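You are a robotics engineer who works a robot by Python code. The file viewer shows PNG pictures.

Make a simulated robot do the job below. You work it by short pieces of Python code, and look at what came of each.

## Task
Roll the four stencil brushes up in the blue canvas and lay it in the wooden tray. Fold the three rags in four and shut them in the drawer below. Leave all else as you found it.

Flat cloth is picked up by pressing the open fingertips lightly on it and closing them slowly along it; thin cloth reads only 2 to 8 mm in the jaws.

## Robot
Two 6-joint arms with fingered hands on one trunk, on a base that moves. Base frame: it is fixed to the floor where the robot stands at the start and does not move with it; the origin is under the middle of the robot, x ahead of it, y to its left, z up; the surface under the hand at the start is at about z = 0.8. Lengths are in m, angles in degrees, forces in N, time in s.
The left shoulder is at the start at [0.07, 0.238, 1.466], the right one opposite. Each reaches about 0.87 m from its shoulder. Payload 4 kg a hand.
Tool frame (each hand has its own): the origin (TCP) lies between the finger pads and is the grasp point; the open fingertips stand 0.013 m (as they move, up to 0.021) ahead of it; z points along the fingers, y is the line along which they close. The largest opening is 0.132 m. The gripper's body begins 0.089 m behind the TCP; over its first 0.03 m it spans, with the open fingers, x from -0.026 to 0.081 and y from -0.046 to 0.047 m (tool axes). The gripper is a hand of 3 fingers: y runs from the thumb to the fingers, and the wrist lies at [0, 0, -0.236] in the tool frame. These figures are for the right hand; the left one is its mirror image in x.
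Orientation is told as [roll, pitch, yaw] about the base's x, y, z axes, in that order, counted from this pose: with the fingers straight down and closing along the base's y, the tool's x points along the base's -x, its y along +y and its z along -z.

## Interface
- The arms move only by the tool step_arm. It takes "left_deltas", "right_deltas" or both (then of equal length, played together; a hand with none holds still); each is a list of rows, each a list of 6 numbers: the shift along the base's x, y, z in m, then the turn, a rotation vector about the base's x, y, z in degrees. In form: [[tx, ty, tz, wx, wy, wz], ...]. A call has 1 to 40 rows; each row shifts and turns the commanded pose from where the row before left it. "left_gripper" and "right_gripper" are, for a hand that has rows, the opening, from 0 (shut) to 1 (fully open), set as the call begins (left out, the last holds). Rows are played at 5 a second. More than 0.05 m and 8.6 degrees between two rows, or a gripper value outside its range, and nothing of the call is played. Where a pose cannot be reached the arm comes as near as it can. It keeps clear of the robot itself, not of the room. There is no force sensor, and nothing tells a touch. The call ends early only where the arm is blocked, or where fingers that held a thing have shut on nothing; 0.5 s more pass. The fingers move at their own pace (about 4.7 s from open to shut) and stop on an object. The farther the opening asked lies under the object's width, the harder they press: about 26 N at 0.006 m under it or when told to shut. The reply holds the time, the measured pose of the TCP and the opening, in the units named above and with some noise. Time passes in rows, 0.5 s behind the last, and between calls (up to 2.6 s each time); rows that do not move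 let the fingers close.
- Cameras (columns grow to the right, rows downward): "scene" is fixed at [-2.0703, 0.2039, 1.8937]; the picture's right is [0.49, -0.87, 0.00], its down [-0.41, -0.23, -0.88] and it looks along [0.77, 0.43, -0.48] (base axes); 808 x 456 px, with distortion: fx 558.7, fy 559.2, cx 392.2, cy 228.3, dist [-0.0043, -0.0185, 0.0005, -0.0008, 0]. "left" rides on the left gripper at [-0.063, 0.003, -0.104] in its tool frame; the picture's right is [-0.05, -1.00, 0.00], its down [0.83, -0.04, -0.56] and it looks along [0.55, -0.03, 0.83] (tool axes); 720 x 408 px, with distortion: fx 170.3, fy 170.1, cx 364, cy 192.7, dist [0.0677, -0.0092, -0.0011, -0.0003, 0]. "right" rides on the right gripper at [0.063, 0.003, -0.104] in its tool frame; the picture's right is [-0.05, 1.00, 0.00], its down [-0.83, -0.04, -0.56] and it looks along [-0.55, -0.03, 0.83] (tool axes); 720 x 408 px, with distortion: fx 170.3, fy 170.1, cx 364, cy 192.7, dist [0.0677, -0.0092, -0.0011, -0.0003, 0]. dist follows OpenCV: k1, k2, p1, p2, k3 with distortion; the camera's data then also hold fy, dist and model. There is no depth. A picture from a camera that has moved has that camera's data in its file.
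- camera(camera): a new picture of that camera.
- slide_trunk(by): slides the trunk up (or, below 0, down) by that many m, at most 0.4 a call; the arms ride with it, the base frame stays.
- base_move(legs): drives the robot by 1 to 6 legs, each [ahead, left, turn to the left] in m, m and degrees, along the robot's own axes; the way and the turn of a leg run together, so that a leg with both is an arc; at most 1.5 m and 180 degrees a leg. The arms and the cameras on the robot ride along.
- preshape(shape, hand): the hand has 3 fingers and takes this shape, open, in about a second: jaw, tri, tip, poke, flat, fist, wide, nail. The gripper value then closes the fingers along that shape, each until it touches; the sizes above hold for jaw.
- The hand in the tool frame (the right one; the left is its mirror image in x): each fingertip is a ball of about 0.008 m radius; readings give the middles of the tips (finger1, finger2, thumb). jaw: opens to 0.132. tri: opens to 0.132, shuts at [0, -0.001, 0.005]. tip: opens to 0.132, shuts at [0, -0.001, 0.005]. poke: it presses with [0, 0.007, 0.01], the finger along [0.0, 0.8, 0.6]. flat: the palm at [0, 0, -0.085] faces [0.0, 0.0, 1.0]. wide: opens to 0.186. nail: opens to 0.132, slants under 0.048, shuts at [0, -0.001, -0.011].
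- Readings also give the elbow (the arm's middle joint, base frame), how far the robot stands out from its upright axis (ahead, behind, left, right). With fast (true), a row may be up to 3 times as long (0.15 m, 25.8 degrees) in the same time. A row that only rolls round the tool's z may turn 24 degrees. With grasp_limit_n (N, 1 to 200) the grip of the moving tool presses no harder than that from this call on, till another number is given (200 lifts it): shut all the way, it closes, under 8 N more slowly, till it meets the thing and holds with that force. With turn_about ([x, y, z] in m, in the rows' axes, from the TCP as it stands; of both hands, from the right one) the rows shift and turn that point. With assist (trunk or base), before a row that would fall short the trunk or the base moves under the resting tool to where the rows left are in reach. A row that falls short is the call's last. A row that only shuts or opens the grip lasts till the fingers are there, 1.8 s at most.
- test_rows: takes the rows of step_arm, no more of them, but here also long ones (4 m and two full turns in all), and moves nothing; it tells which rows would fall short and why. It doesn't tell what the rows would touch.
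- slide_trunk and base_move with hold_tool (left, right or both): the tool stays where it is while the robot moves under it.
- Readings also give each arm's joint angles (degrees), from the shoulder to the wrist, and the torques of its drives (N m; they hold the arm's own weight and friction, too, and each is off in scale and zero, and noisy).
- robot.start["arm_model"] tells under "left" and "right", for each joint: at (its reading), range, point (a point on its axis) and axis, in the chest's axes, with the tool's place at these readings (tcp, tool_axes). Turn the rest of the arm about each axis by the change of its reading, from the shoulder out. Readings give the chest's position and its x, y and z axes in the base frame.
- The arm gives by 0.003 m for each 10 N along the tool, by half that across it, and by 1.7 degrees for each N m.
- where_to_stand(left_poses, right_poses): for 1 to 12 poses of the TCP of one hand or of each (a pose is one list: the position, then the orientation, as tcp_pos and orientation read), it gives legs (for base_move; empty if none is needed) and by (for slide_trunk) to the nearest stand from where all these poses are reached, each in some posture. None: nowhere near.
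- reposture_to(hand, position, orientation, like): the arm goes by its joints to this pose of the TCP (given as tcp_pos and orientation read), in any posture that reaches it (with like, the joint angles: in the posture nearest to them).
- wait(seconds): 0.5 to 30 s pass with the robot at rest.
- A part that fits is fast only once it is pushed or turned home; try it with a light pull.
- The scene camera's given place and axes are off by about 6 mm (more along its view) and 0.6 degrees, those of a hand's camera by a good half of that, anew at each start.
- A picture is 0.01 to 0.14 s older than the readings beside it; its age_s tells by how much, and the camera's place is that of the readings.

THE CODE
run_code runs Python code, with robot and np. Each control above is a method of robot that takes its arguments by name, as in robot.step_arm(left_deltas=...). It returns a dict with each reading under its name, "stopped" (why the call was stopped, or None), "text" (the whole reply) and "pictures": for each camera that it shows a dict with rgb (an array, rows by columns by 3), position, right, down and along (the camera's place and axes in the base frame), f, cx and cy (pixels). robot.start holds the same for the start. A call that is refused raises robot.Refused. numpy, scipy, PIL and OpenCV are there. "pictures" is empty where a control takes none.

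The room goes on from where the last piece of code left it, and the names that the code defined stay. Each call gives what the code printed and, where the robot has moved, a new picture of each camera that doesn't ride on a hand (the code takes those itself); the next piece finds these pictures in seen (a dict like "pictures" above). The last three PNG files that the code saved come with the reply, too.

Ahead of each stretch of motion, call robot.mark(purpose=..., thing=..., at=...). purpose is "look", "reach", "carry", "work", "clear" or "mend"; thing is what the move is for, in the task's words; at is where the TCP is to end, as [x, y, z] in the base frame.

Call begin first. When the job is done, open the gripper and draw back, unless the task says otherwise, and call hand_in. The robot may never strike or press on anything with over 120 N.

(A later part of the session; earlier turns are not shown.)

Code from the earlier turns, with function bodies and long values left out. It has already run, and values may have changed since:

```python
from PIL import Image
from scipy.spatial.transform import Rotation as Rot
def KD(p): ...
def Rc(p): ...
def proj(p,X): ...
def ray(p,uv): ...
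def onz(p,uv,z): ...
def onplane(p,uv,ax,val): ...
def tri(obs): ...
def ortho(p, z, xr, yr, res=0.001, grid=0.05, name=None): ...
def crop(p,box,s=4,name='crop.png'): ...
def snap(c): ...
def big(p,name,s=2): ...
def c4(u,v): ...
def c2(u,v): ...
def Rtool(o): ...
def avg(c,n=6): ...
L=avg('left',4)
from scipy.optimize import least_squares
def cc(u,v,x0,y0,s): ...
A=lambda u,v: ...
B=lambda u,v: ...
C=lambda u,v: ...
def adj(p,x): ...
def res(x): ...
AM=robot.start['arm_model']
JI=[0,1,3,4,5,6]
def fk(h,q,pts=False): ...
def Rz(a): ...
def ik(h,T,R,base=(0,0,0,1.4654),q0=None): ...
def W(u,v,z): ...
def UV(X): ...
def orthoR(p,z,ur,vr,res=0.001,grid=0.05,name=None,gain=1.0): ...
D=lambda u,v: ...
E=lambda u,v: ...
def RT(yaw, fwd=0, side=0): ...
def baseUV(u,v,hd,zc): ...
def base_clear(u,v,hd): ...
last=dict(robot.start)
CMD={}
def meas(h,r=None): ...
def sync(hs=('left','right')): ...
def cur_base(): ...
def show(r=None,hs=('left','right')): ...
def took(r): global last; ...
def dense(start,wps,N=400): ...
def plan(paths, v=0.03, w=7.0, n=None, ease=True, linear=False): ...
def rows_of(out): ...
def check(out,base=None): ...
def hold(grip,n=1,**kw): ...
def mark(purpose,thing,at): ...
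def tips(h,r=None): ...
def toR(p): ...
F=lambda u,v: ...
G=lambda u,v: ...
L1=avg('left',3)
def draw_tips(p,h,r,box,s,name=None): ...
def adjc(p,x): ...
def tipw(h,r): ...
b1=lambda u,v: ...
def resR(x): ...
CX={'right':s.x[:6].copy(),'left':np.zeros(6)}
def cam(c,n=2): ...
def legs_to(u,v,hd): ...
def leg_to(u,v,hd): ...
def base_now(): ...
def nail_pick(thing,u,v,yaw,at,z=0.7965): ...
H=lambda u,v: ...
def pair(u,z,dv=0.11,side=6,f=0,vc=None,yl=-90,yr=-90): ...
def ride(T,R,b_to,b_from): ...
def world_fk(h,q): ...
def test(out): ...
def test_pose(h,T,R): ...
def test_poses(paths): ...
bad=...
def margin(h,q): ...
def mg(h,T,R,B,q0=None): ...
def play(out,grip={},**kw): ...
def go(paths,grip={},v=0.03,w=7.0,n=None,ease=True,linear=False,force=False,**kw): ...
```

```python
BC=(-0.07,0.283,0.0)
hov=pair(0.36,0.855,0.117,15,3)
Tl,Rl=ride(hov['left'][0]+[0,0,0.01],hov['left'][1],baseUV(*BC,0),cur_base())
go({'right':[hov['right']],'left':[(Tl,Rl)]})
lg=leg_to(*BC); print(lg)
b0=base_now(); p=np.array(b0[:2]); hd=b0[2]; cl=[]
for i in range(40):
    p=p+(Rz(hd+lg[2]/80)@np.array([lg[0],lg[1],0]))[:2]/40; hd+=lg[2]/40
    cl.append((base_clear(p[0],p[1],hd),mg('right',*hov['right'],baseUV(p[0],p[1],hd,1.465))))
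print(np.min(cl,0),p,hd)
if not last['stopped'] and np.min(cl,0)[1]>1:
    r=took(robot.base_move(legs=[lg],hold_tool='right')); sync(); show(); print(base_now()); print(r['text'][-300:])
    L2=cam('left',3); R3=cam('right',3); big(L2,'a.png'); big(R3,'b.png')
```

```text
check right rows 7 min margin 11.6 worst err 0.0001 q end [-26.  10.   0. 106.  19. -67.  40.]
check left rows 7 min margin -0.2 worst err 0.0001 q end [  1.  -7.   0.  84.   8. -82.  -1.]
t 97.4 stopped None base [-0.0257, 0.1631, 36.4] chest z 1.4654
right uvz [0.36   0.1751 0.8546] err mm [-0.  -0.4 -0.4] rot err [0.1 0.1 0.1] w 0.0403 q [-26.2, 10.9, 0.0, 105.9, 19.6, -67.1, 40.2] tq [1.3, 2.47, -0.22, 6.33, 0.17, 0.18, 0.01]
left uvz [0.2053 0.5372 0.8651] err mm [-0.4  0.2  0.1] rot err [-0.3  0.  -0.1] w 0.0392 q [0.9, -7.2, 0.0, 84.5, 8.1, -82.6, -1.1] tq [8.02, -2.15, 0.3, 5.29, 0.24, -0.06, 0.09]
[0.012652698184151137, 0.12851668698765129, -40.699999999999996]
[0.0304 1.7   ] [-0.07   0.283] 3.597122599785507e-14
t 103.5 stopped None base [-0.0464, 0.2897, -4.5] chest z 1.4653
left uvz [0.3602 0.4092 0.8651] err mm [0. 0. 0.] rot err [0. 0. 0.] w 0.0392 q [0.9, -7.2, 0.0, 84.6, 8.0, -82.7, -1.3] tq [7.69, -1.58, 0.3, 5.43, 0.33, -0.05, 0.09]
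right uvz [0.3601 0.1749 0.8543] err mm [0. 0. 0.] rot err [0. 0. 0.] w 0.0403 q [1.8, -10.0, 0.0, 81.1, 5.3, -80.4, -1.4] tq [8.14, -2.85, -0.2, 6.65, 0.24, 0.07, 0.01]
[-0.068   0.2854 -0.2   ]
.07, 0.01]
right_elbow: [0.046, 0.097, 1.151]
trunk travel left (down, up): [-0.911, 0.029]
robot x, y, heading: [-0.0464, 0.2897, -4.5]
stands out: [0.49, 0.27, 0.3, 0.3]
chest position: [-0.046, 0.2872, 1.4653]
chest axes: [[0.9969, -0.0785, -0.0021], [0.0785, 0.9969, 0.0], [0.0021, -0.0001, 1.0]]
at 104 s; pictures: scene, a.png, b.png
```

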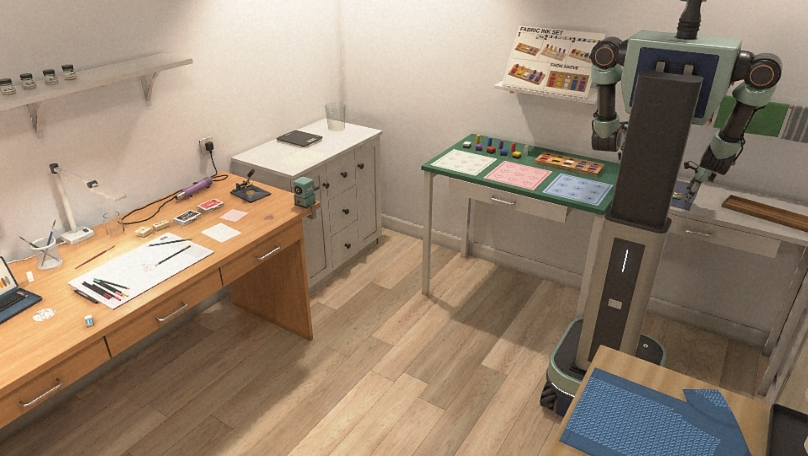

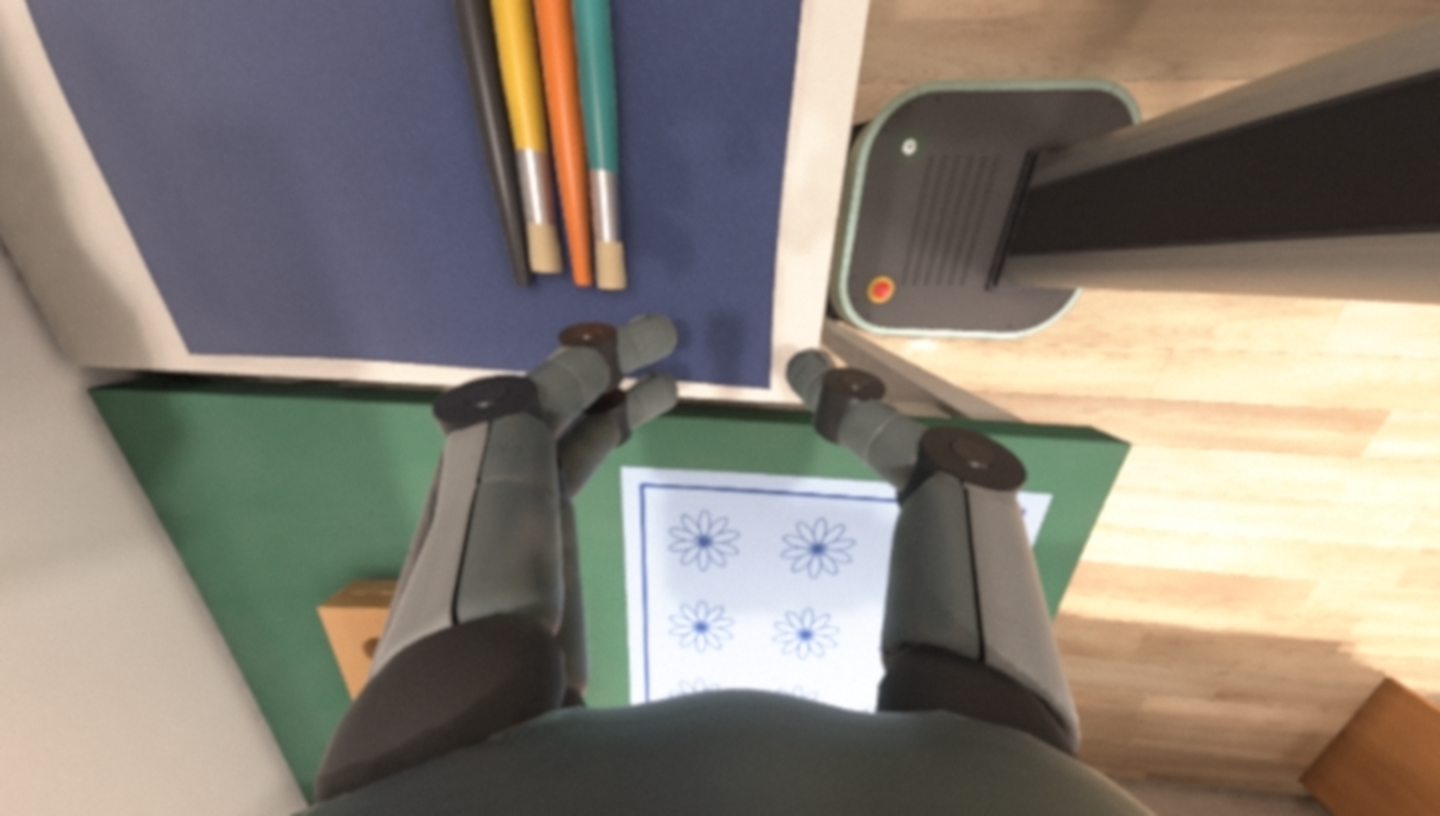

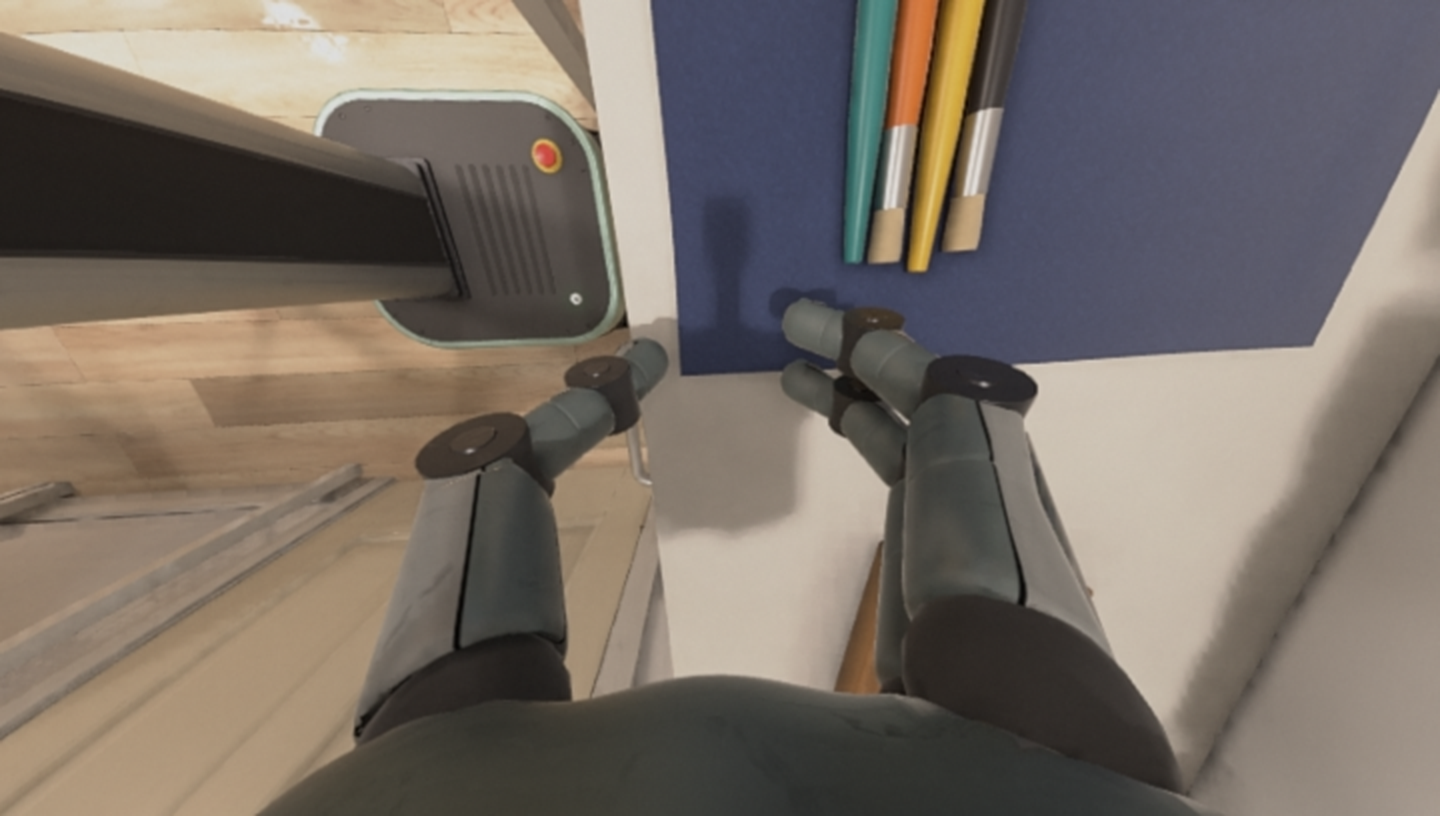

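```python
rL2=last
a=draw_tips(L2,'left',rL2,(290,140,450,220),9); b=draw_tips(L,'left',robot.start,(210,130,530,220),4)
im=Image.new('RGB',(1440,1080)); im.paste(a,(0,0)); im.paste(b,(0,720)); im.save('a.png')
def blob(p,uv,r=4):
    u,v=uv
    for it in range(4):
        x0,y0=int(round(u))-r,int(round(v))-r
        w=255-p['rgb'][y0:y0+2*r+1,x0:x0+2*r+1,0].astype(float); w=np.clip(w-0.7*w.max(),0,None)
        yy,xx=np.mgrid[y0:y0+2*r+1,x0:x0+2*r+1]; u,v=(w*xx).sum()/w.sum(),(w*yy).sum()/w.sum()
    return np.array([u,v])
for nm,p,l in (('L',L,[(230,468),(55,456),(107,342)]),('L1',L1,[(339,365),(202,352),(267,248),(98,227),(153,65)]),('L2',L2,[(703,541),(818,549),(701,626),(805,635)])):
    for uv in l:
        b_=blob(p,c2(*uv)); print(nm,b_,UV(onz(p,b_,0.801)))
for nm,p,l in (('L',L,[(363,287),(1045,366)]),('L1',L1,[(462,204),(969,272)]),('L2',L2,[(769,388),(190,354)]),('R',R3,[(680,376),(1312,346)])):
    for uv in l: print(nm,UV(onz(p,c2(*uv),0.801)))
```

```text
L [114.1728 234.0399] [0.2259 0.541  0.801 ]
L [ 26.8763 228.4444] [0.226  0.6137 0.801 ]
L [ 53.0658 170.7152] [0.2991 0.5414 0.801 ]
L1 [168.6472 182.357 ] [0.2261 0.541  0.801 ]
L1 [100.3727 175.6091] [0.2263 0.614  0.801 ]
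L1 [132.8139 123.9736] [0.2992 0.5412 0.801 ]
L1 [ 48.807 112.63 ] [0.2992 0.6141 0.801 ]
L1 [76.4189 31.6468] [0.3724 0.5415 0.801 ]
L2 [351.5979 270.2375] [0.3721 0.5435 0.801 ]
L2 [408.3368 273.9699] [0.2988 0.543  0.801 ]
L2 [350.0791 313.0836] [0.3722 0.6167 0.801 ]
L2 [402.2964 316.8946] [0.2988 0.6163 0.801 ]
L [0.3371 0.4363 0.801 ]
L [0.3373 0.1514 0.801 ]
L1 [0.3377 0.4349 0.801 ]
L1 [0.3385 0.1527 0.801 ]
L2 [0.3385 0.4361 0.801 ]
L2 [0.6415 0.4357 0.801 ]
R [0.3365 0.1552 0.801 ]
R [0.6408 0.1529 0.801 ]
at 104 s; pictures: a.png
```

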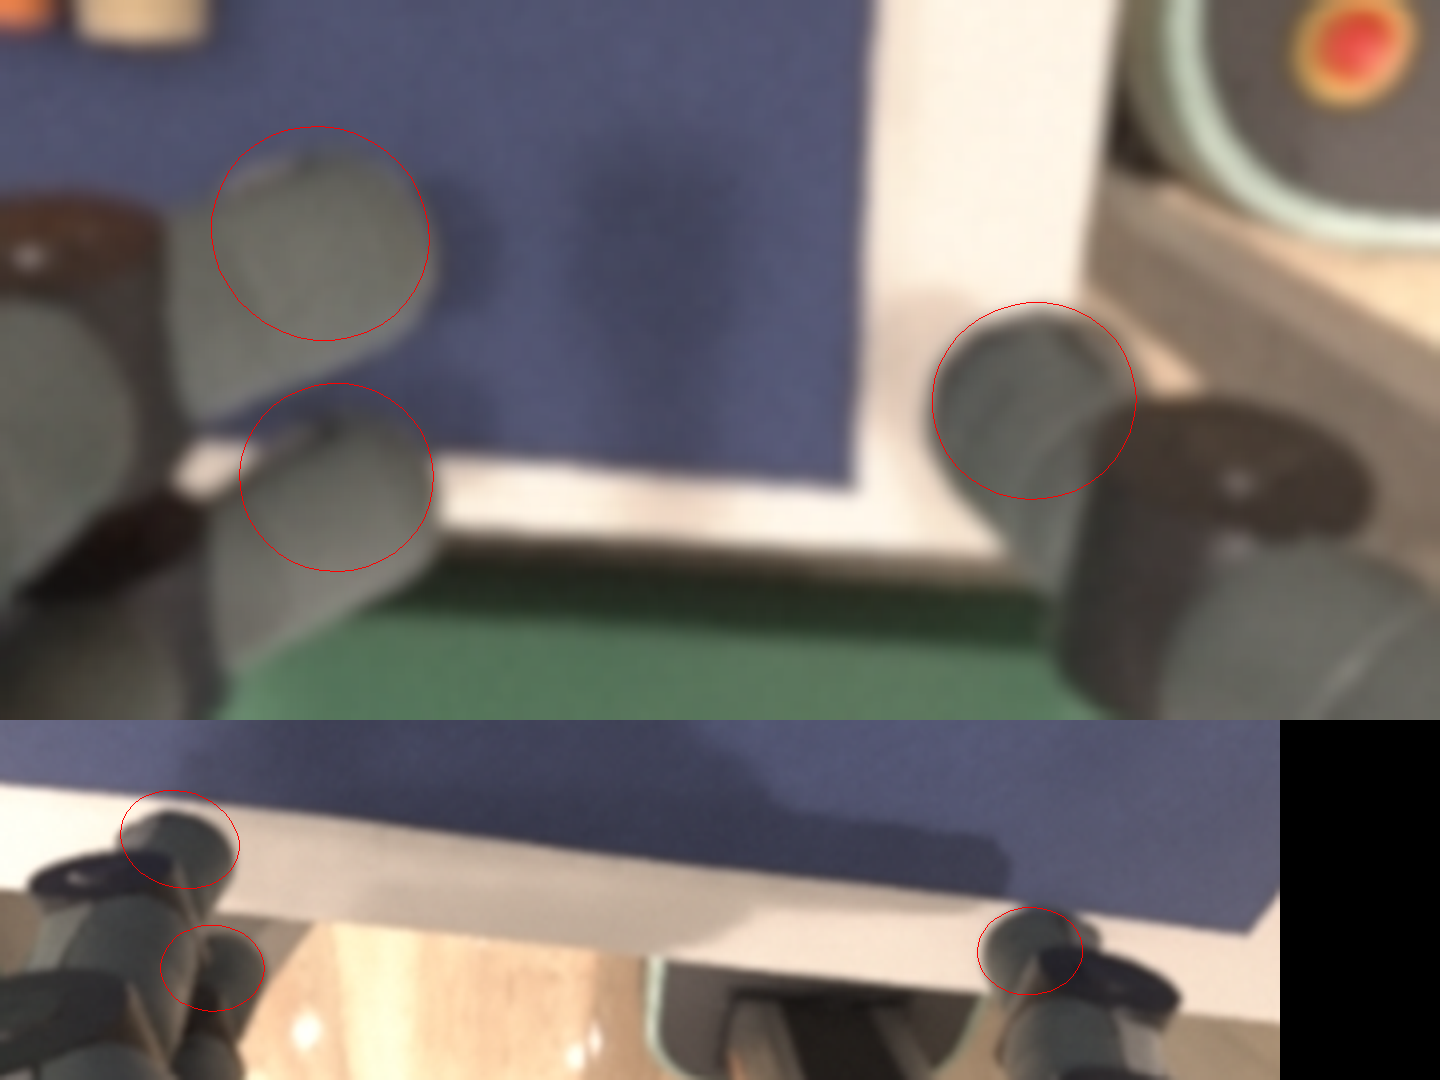

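```python
tL2=tipw('left',rL2); tL0=tipw('left',robot.start)
tipobsL=[(L2,tL2[0],proj(L2,tL2[0])+np.array([8,27])/9),(L2,tL2[1],proj(L2,tL2[1])+np.array([6,30])/9),(L2,tL2[2],proj(L2,tL2[2])+np.array([-3,14])/9),
         (L,tL0[0],proj(L,tL0[0])+np.array([-2,16])/4),(L,tL0[1],proj(L,tL0[1])+np.array([0,8])/4),(L,tL0[2],proj(L,tL0[2])+np.array([4,2])/4)]
fl=[[(L,(114.17,234.04)),(L1,(168.65,182.36))],[(L,(26.88,228.44)),(L1,(100.37,175.61))],[(L,(53.07,170.72)),(L1,(132.81,123.97)),(L2,(408.34,273.97))],[(L1,(48.81,112.63)),(L2,(402.3,316.89))],[(L1,(76.42,31.65)),(L2,(351.6,270.24))]]
def resL(x):
    r=[]
    for p,X,uv in tipobsL: r+=list((proj(adjc(p,x),X)-uv)/1.2)
    for f in fl:
        Xs=np.array([onz(adjc(p,x),uv,x[6]) for p,uv in f]); r+=list(((Xs-Xs.mean(0))[:,:2]/0.0005).ravel())
    return np.r_[r,x[:3]/0.35,x[3:6]/0.003]
s=least_squares(resL,[0,0,0,0,0,0,0.801],x_scale=[1,1,1,.01,.01,.01,.01]); print(s.x,np.round(resL(s.x),1))
CX['left']=s.x[:6].copy()
print(UV(onz(adjc(L2,CX['left']),c2(769,388),0.801)))
VC=0.2945
def both(pp): return {h:[pp[h]] for h in pp}
def seq(*pps): return {h:[pp[h] for pp in pps] for h in pps[0]}
go(seq(pair(0.3625,0.83,0.117,14,5),pair(0.3625,0.8139,0.117,13,5.5)),v=0.012)
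for h in ('left','right'): print(tips(h))
def views(name='a.png',box=(180,20,540,260),s=2,n=1):
    global Lc,Rc_
    Lc=cam('left',n); Rc_=cam('right',n)
    a=crop(Lc,box,s,None); b=crop(Rc_,box,s,None)
    im=Image.new('RGB',(a.width*2,a.height)); im.paste(a,(0,0)); im.paste(b,(a.width,0)); im.save(name)
views()
```

```text
[ 0.0515  0.1147  0.0079 -0.0003 -0.0017  0.0011  0.7997] [-0.3 -0.7 -0.2 -1.   1.2  0.5  0.4 -1.5  0.1  0.1  0.7  1.4 -0.1 -0.   0.1  0.  -0.3 -0.2  0.3  0.2  0.1  0.2  0.3 -0.  -0.4 -0.2  0.3 -0.1 -0.3  0.1  0.3
 -0.2 -0.3  0.2  0.1  0.3  0.  -0.1 -0.6  0.4]
[0.3394 0.4345 0.801 ]
check right rows 7 min margin 1.5 worst err 0.0001 q end [  2. -10.   0.  73.   3. -70.  -2.]
check left rows 7 min margin 2.0 worst err 0.0001 q end [  1.  -7.   0.  74.   6. -70.  -2.]
t 105.2 stopped None base [-0.0464, 0.2895, -4.5] chest z 1.4657
right uvz [0.361  0.1779 0.8173] err mm [-1.5  0.4  3.4] rot err [0.1 0.1 0.1] w 0.0403 q [2.4, -10.5, 0.0, 73.1, 2.7, -70.4, -1.7] tq [7.07, -1.27, -0.1, 4.38, -0.15, 0.35, 0.01]
left uvz [0.3615 0.4112 0.8175] err mm [-1.  -0.3  3.6] rot err [-0.3  0.  -0. ] w 0.0398 q [1.9, -7.1, 0.0, 74.5, 6.5, -71.1, -2.4] tq [6.01, -0.48, 0.32, 3.12, -0.04, 0.27, 0.01]
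[[0.3884 0.3988 0.8188]
 [0.3896 0.4209 0.8126]
 [0.3343 0.41   0.8109]]
[[0.3893 0.191  0.8181]
 [0.3897 0.1679 0.812 ]
 [0.3324 0.1792 0.811 ]]
at 105 s; pictures: scene, a.png
```

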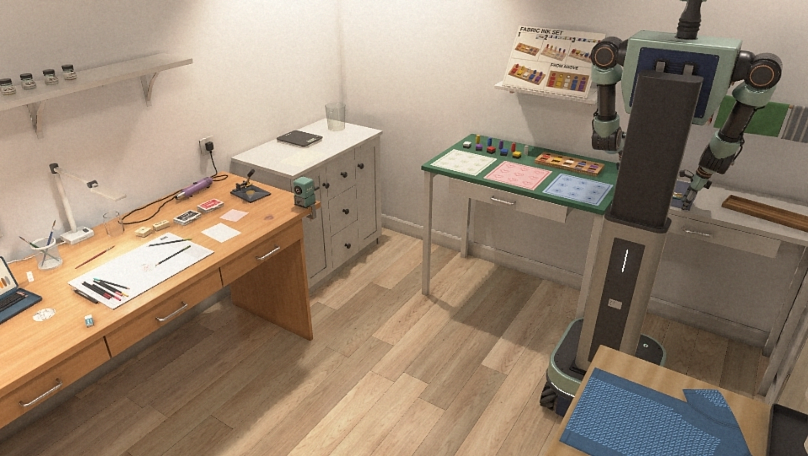

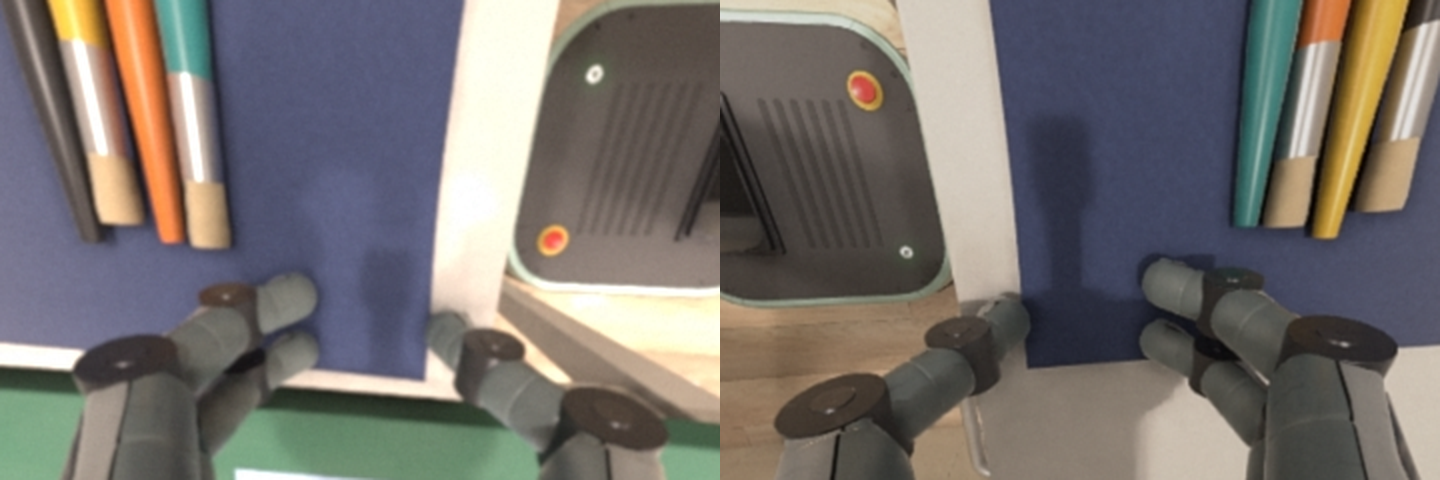

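```python
mark('work','near edge of the blue canvas',pair(0.3625,0.8162,0.117,13,5.5)['right'][0])
go(both(pair(0.3625,0.8160,0.117,13,5.5)),grip={'left':0.02,'right':0.02},n=4,ease=False,grasp_limit_n=12)
for h in ('left','right'): print(tips(h))
views(box=(240,60,480,260),s=3)
```

```text
check right rows 4 min margin 1.4 worst err 0.0000 q end [  2. -10.   0.  74.   3. -70.  -2.]
check left rows 4 min margin 2.0 worst err 0.0001 q end [  1.  -8.   0.  75.   6. -71.  -2.]
t 107.1 stopped None base [-0.0464, 0.2895, -4.5] chest z 1.4653
right uvz [0.3621 0.1774 0.816 ] err mm [-0.4 -0.1  0. ] rot err [-0.   0.1  0.2] w 0.0132 q [2.1, -10.6, 0.0, 73.4, 2.6, -70.2, -1.8] tq [8.68, -2.34, -0.14, 6.2, 0.22, -0.02, 0.04]
left uvz [0.3626 0.4112 0.816 ] err mm [ 0.1 -0.3  0. ] rot err [-0.1  0.  -0. ] w 0.0129 q [1.6, -7.3, 0.0, 74.8, 6.1, -71.0, -2.4] tq [7.57, -1.6, 0.33, 5.1, 0.29, 0.04, 0.09]
[[0.3767 0.3984 0.8149]
 [0.3761 0.4226 0.8103]
 [0.3502 0.4112 0.8124]]
[[0.3754 0.19   0.8151]
 [0.3767 0.1671 0.8107]
 [0.3495 0.1781 0.8122]]
at 107 s; pictures: scene, a.png
```

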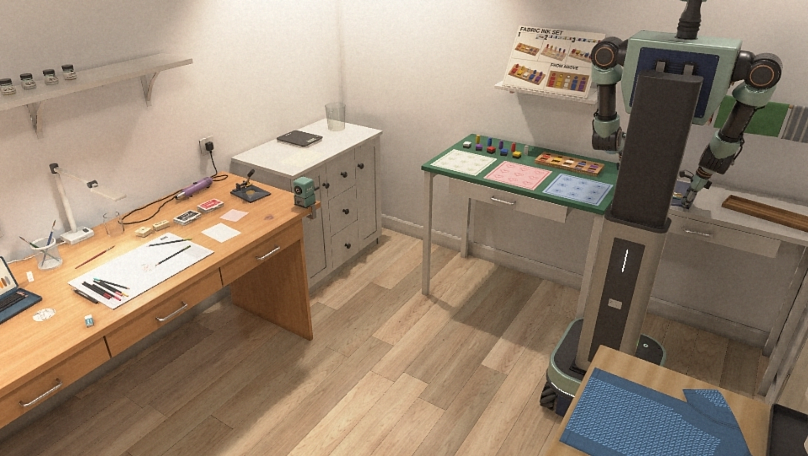

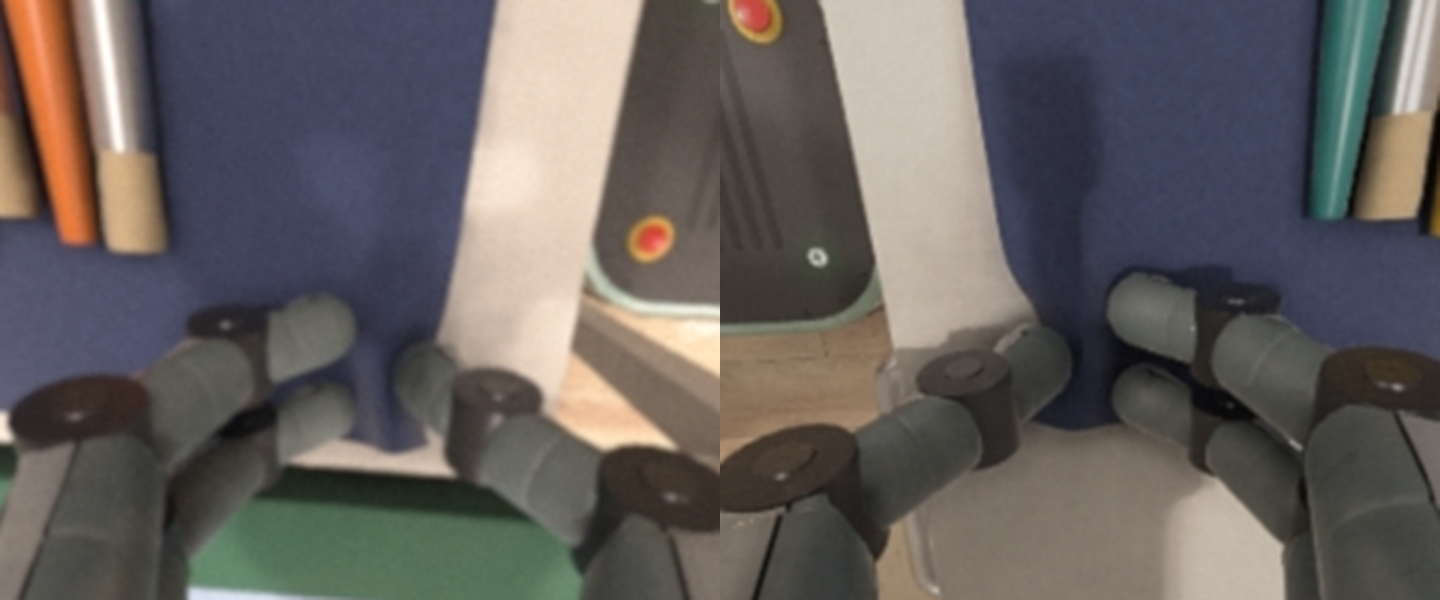

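```python
go(both(pair(0.3625,0.8150,0.117,13,6)),grip={'left':0.0,'right':0.0},n=4,ease=False,grasp_limit_n=15)
for h in ('left','right'): print(last[h+'_fingertips'])
views('b.png',box=(240,60,480,260),s=3)
go(both(pair(0.366,0.838,0.117,14,3)),v=0.008,ease=False)
for h in ('left','right'): print(last[h+'_fingertips'])
views(box=(120,0,600,300),s=2)
```

```text
check right rows 4 min margin 1.4 worst err 0.0000 q end [  1. -10.   0.  74.   3. -69.  -2.]
check left rows 4 min margin 2.0 worst err 0.0000 q end [  1.  -8.   0.  75.   6. -70.  -2.]
t 108.3 stopped None base [-0.0464, 0.2895, -4.5] chest z 1.4654
right uvz [0.3621 0.1775 0.8158] err mm [-0.4 -0.   0.8] rot err [-0.2 -0.1  0.1] w 0.0062 q [1.7, -10.7, 0.0, 73.8, 2.3, -69.5, -2.0] tq [7.75, -3.07, -0.17, 5.53, 0.15, -0.1, 0.04]
left uvz [0.3619 0.4112 0.8154] err mm [-0.6 -0.3  0.4] rot err [ 0.2  0.1 -0.1] w 0.007 q [1.3, -7.4, 0.0, 75.0, 5.6, -70.5, -2.4] tq [7.46, -2.18, 0.33, 4.73, 0.25, -0.05, 0.1]
[[-0.0119, 0.0075, 0.0033], [0.0119, 0.009, 0.004], [0.0004, -0.0069, 0.0019]]
[[0.0115, 0.0088, 0.0042], [-0.0118, 0.0091, 0.0051], [0.0002, -0.0071, 0.0018]]
check right rows 3 min margin 1.4 worst err 0.0000 q end [  3. -10.   0.  76.   4. -77.  -1.]
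check left rows 3 min margin 2.1 worst err 0.0001 q end [  3.  -7.   0.  77.   7. -77.  -1.]
t 109.4 stopped None base [-0.0464, 0.2895, -4.5] chest z 1.4653
right uvz [0.3658 0.1773 0.8384] err mm [-0.2 -0.2  0.4] rot err [ 0.  -0.1  0. ] w 0.0062 q [3.2, -10.4, 0.0, 76.5, 3.7, -76.6, -1.1] tq [8.91, -2.96, -0.2, 6.27, 0.12, -0.08, 0.08]
left uvz [0.3657 0.4116 0.8383] err mm [-0.3  0.1  0.3] rot err [-0.1  0.1  0. ] w 0.005 q [2.8, -6.9, 0.0, 77.7, 7.4, -77.5, -1.4] tq [7.72, -1.5, 0.33, 5.18, 0.33, -0.13, 0.13]
[[-0.0126, 0.0077, 0.0033], [0.0125, 0.0077, 0.0051], [0.0001, -0.0058, 0.002]]
[[0.0121, 0.0077, 0.0041], [-0.0118, 0.0091, 0.0051], [0.0002, -0.0071, 0.0018]]
at 109 s; pictures: scene, b.png, a.png
```

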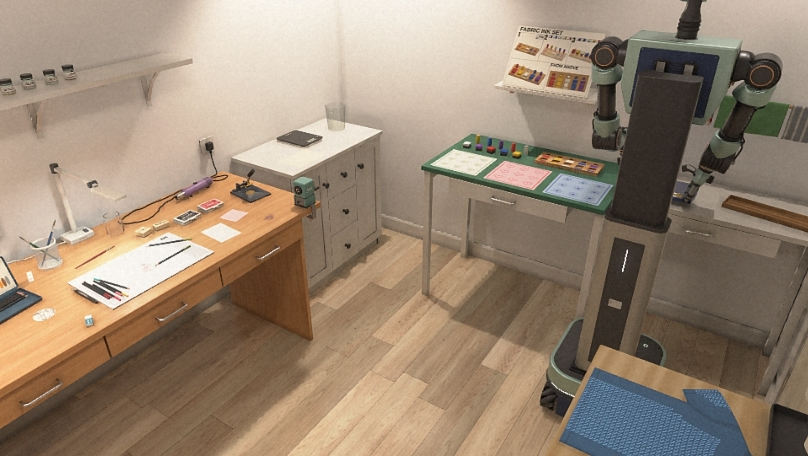

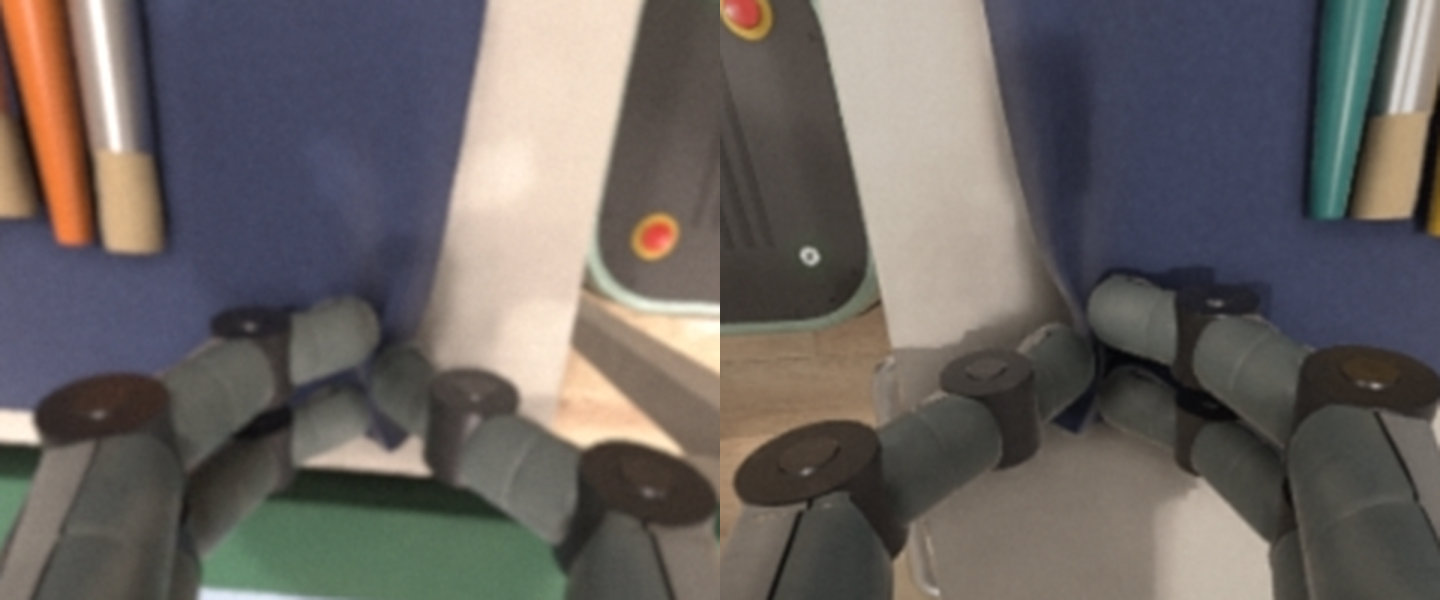

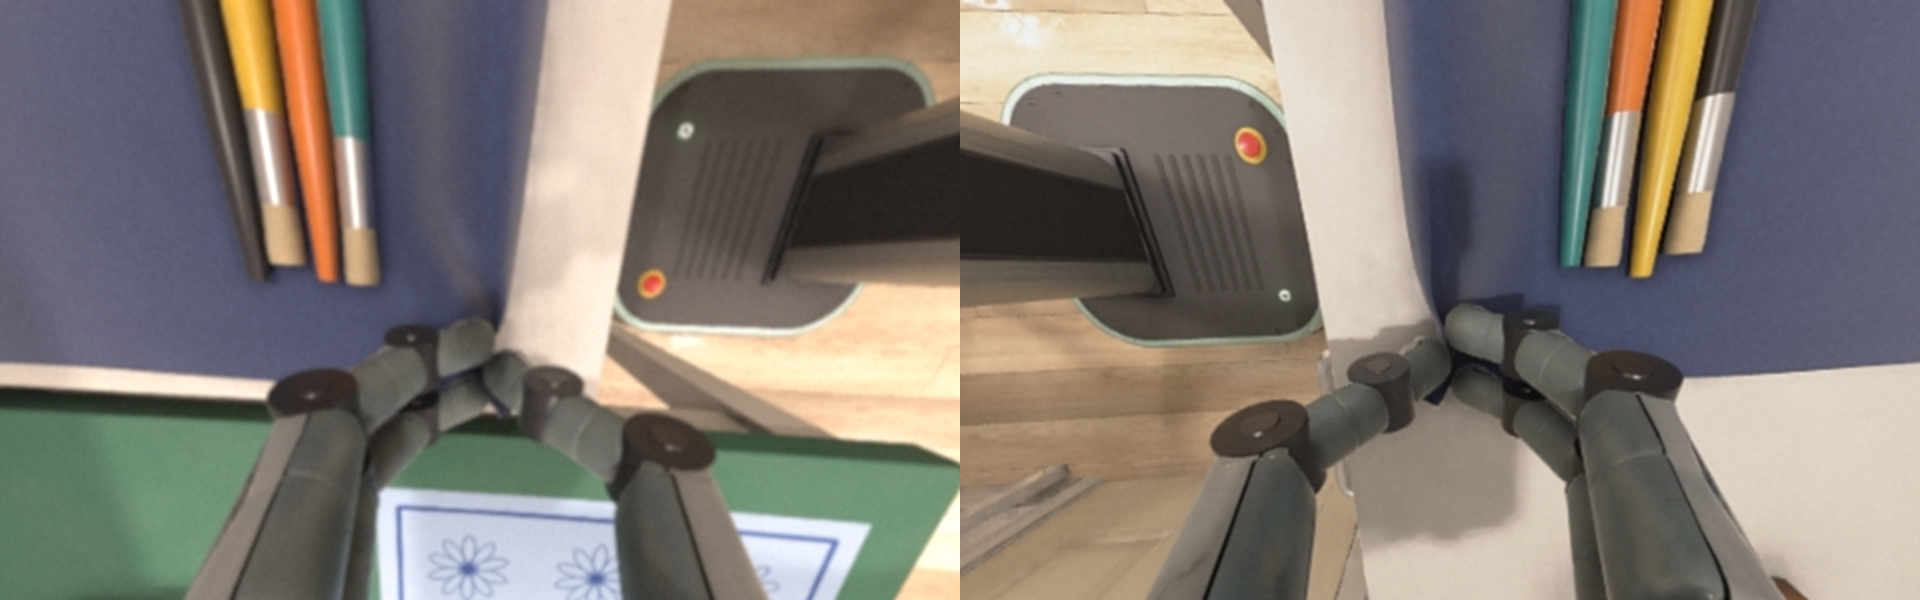

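```python
def ortho2(z,ur,vr,res=0.0004,grid=0.02,name='a.png',vsplit=None,gain=(1.0,1.2)):
    vs=vsplit if vsplit is not None else (vr[0]+vr[1])/2
    a=np.array(orthoR(Lc,z,ur,vr,res,grid,None,gain[0])); b=np.array(orthoR(Rc_,z,ur,vr,res,grid,None,gain[1]))
    Image.fromarray(np.hstack([a,b])).save(name)
ortho2(0.8083,(0.30,0.68),(0.12,0.47),res=0.0004)
```

```text
at 109 s; pictures: a.png
```

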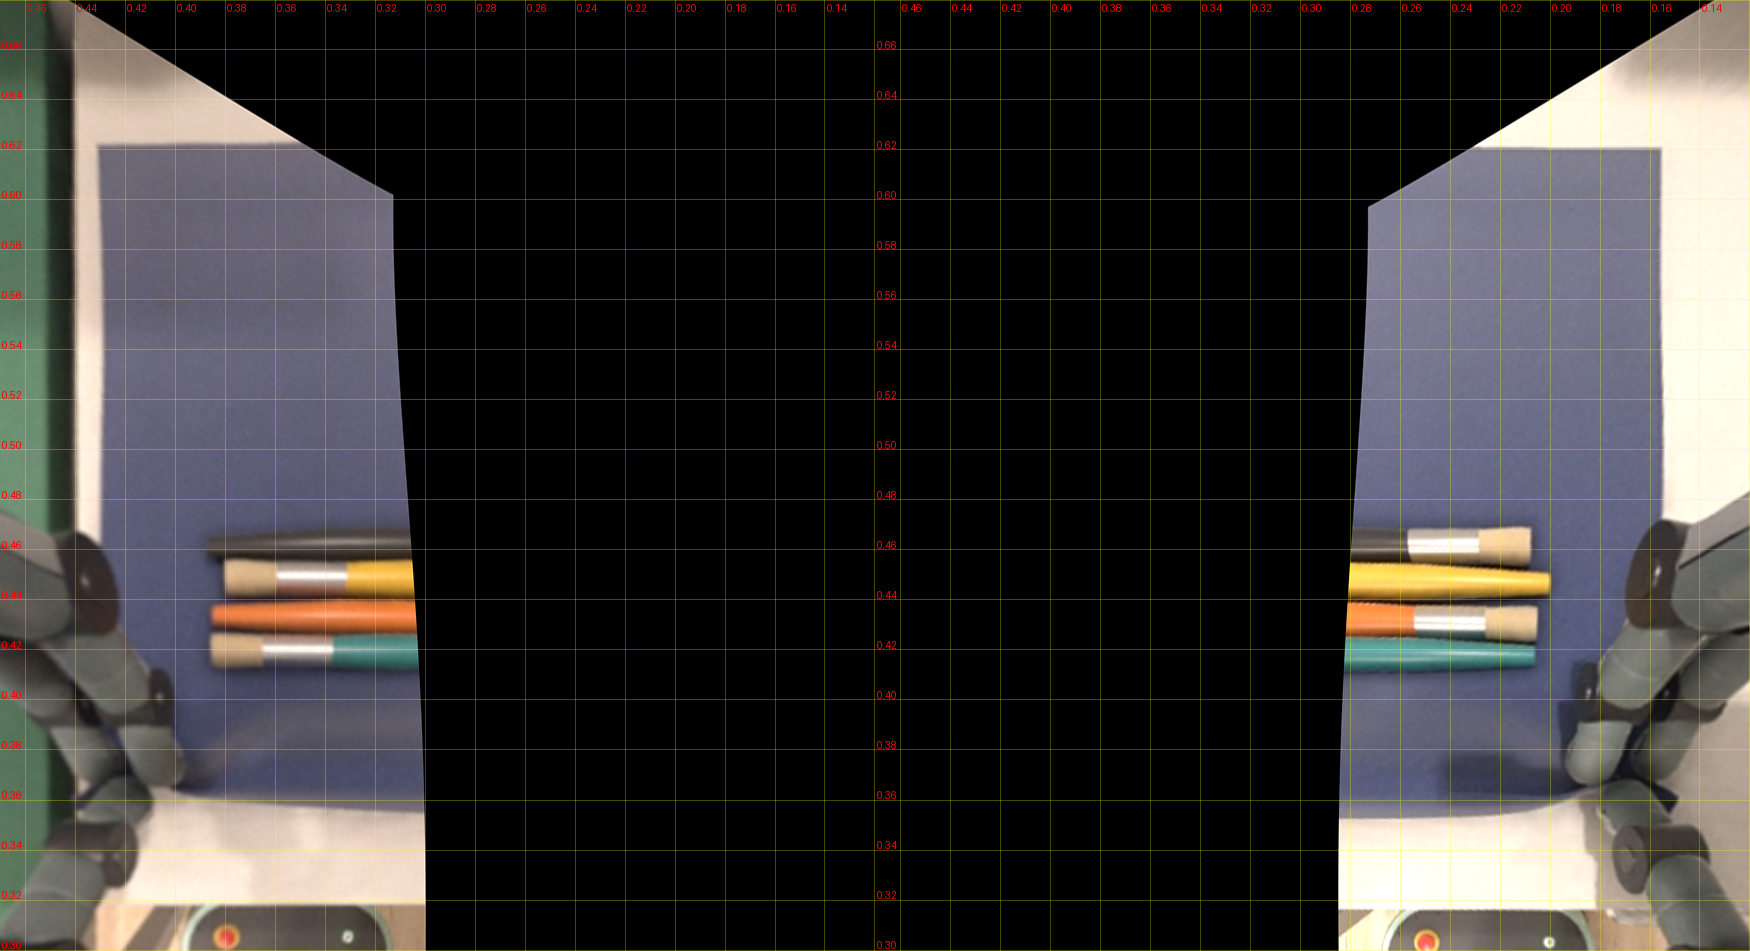

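```python
mark('work','blue canvas',pair(0.31,0.83,0.117,16,3)['right'][0])
go(seq(pair(0.35,0.831,0.117,15,3),pair(0.31,0.83,0.117,16.5,3)),v=0.006)
views('b.png',box=(120,0,600,300),s=2)
ortho2(0.8083,(0.26,0.64),(0.12,0.47),res=0.0004)
```

```text
check right rows 12 min margin 1.6 worst err 0.0000 q end [ -7. -10.   0.  85.   7. -76.  -4.]
check left rows 12 min margin 2.3 worst err 0.0000 q end [ -7.  -7.   0.  86.  10. -76.  -3.]
t 112.2 stopped None base [-0.0464, 0.2895, -4.5] chest z 1.4654
right uvz [0.31   0.1767 0.8306] err mm [ 0.  -0.8  0.6] rot err [ 0.   0.  -0.1] w 0.0062 q [-6.4, -10.0, 0.0, 85.0, 6.9, -76.0, -3.4] tq [6.41, -2.19, -0.15, 5.84, 0.33, -0.11, 0.06]
left uvz [0.3104 0.4112 0.8308] err mm [ 0.4 -0.3  0.8] rot err [0.1 0.  0.2] w 0.0031 q [-6.8, -6.4, 0.0, 86.1, 10.4, -76.5, -3.2] tq [5.45, -1.84, 0.34, 4.99, 0.32, -0.07, 0.09]
at 112 s; pictures: scene, b.png, a.png
```

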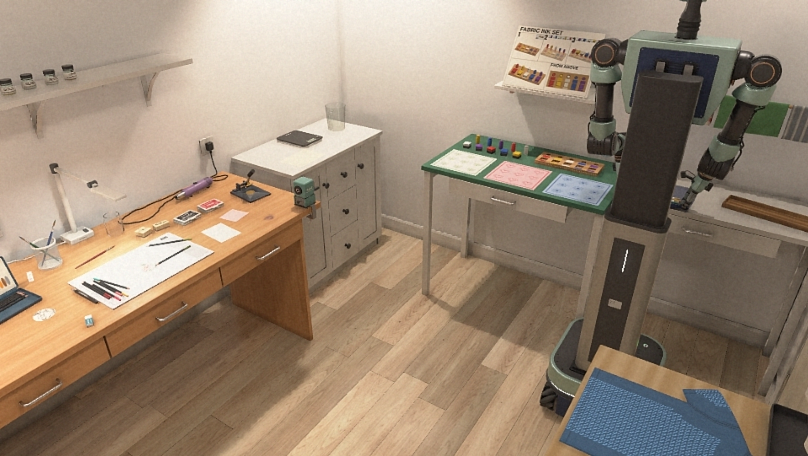

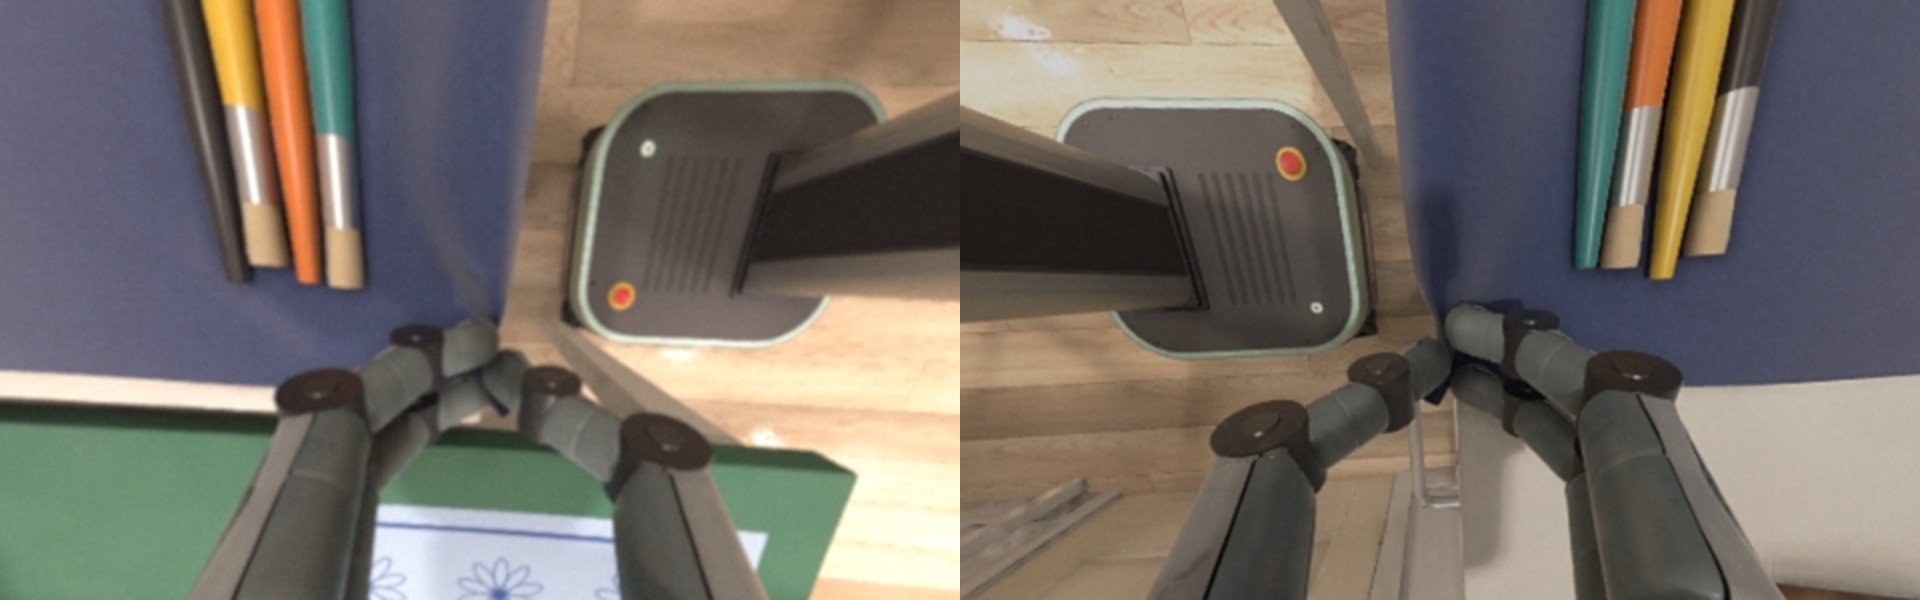

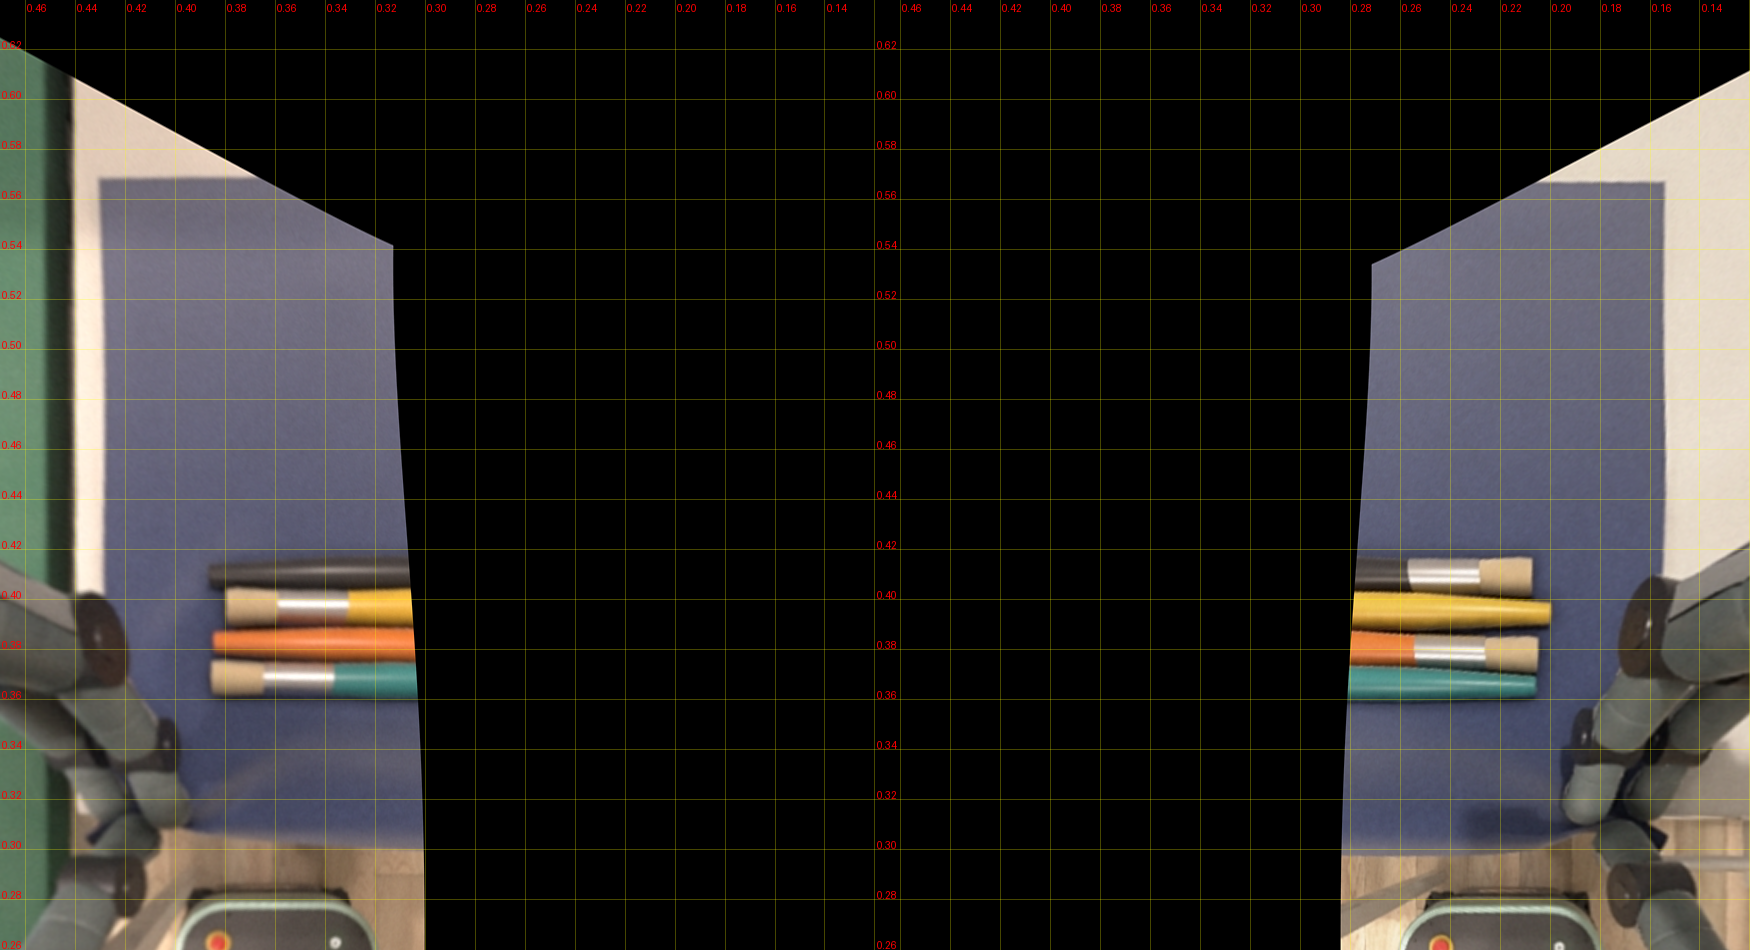

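```python
mark('work','blue canvas',pair(0.407,0.834,0.118,15,-20)['right'][0])
go(seq(pair(0.325,0.846,0.118,16.5,0),pair(0.35,0.858,0.118,16,-6),pair(0.378,0.857,0.118,15.5,-12),pair(0.397,0.846,0.118,15,-17),pair(0.408,0.834,0.118,15,-20)),v=0.012)
views('b.png',box=(120,0,600,300),s=2)
ortho2(0.815,(0.30,0.52),(0.12,0.47),res=0.0004)
```

```text
check right rows 12 min margin 1.9 worst err 0.0025 q end [ 44.  -6.   0.  11.  13. -73.   2.]
check left rows 12 min margin 2.9 worst err 0.0006 q end [ 44.  -4.   0.  11.  14. -74.   0.]
Traceback (most recent call last):
  File "code49", line 3, in <module>
    go(seq(pair(0.325,0.846,0.118,16.5,0),pair(0.35,0.858,0.118,16,-6),pair(0.378,0.857,0.118,15.5,-12),pair(0.397,0.846,0.118,15,-17),pair(0.408,0.834,0.118,15,-20)),v=0.012)
    ~~^^^^^^^^^^^^^^^^^^^^^^^^^^^^^^^^^^^^^^^^^^^^^^^^^^^^^^^^^^^^^^^^^^^^^^^^^^^^^^^^^^^^^^^^^^^^^^^^^^^^^^^^^^^^^^^^^^^^^^^^^^^^^^^^^^^^^^^^^^^^^^^^^^^^^^^^^^^^^^^^^^^^^^^^^
  File "code41", line 24, in go
    if not t.startswith('every row') and not force: raise RuntimeError(t)
                                                    ^^^^^^^^^^^^^^^^^^^^^
RuntimeError: right hand would fall short: row 12 (row 12: the arm is stretched; short by 0.004 m and 0.0 degrees; the last pose is in reach with the trunk moved by -0.1 m; with assist the robot looks for a place from which the rows are in reach)
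left fingertips at the last pose, as now bent (base frame): [[0.441, 0.368, 0.832], [0.443, 0.391, 0.825], [0.431, 0.381, 0.835]]
right fingertips at the last pose, as now bent (base frame): [[0.428, 0.157, 0.831], [0.425, 0.134, 0.825], [0.413, 0.146, 0.835]]
at 112 s; pictures: scene
```

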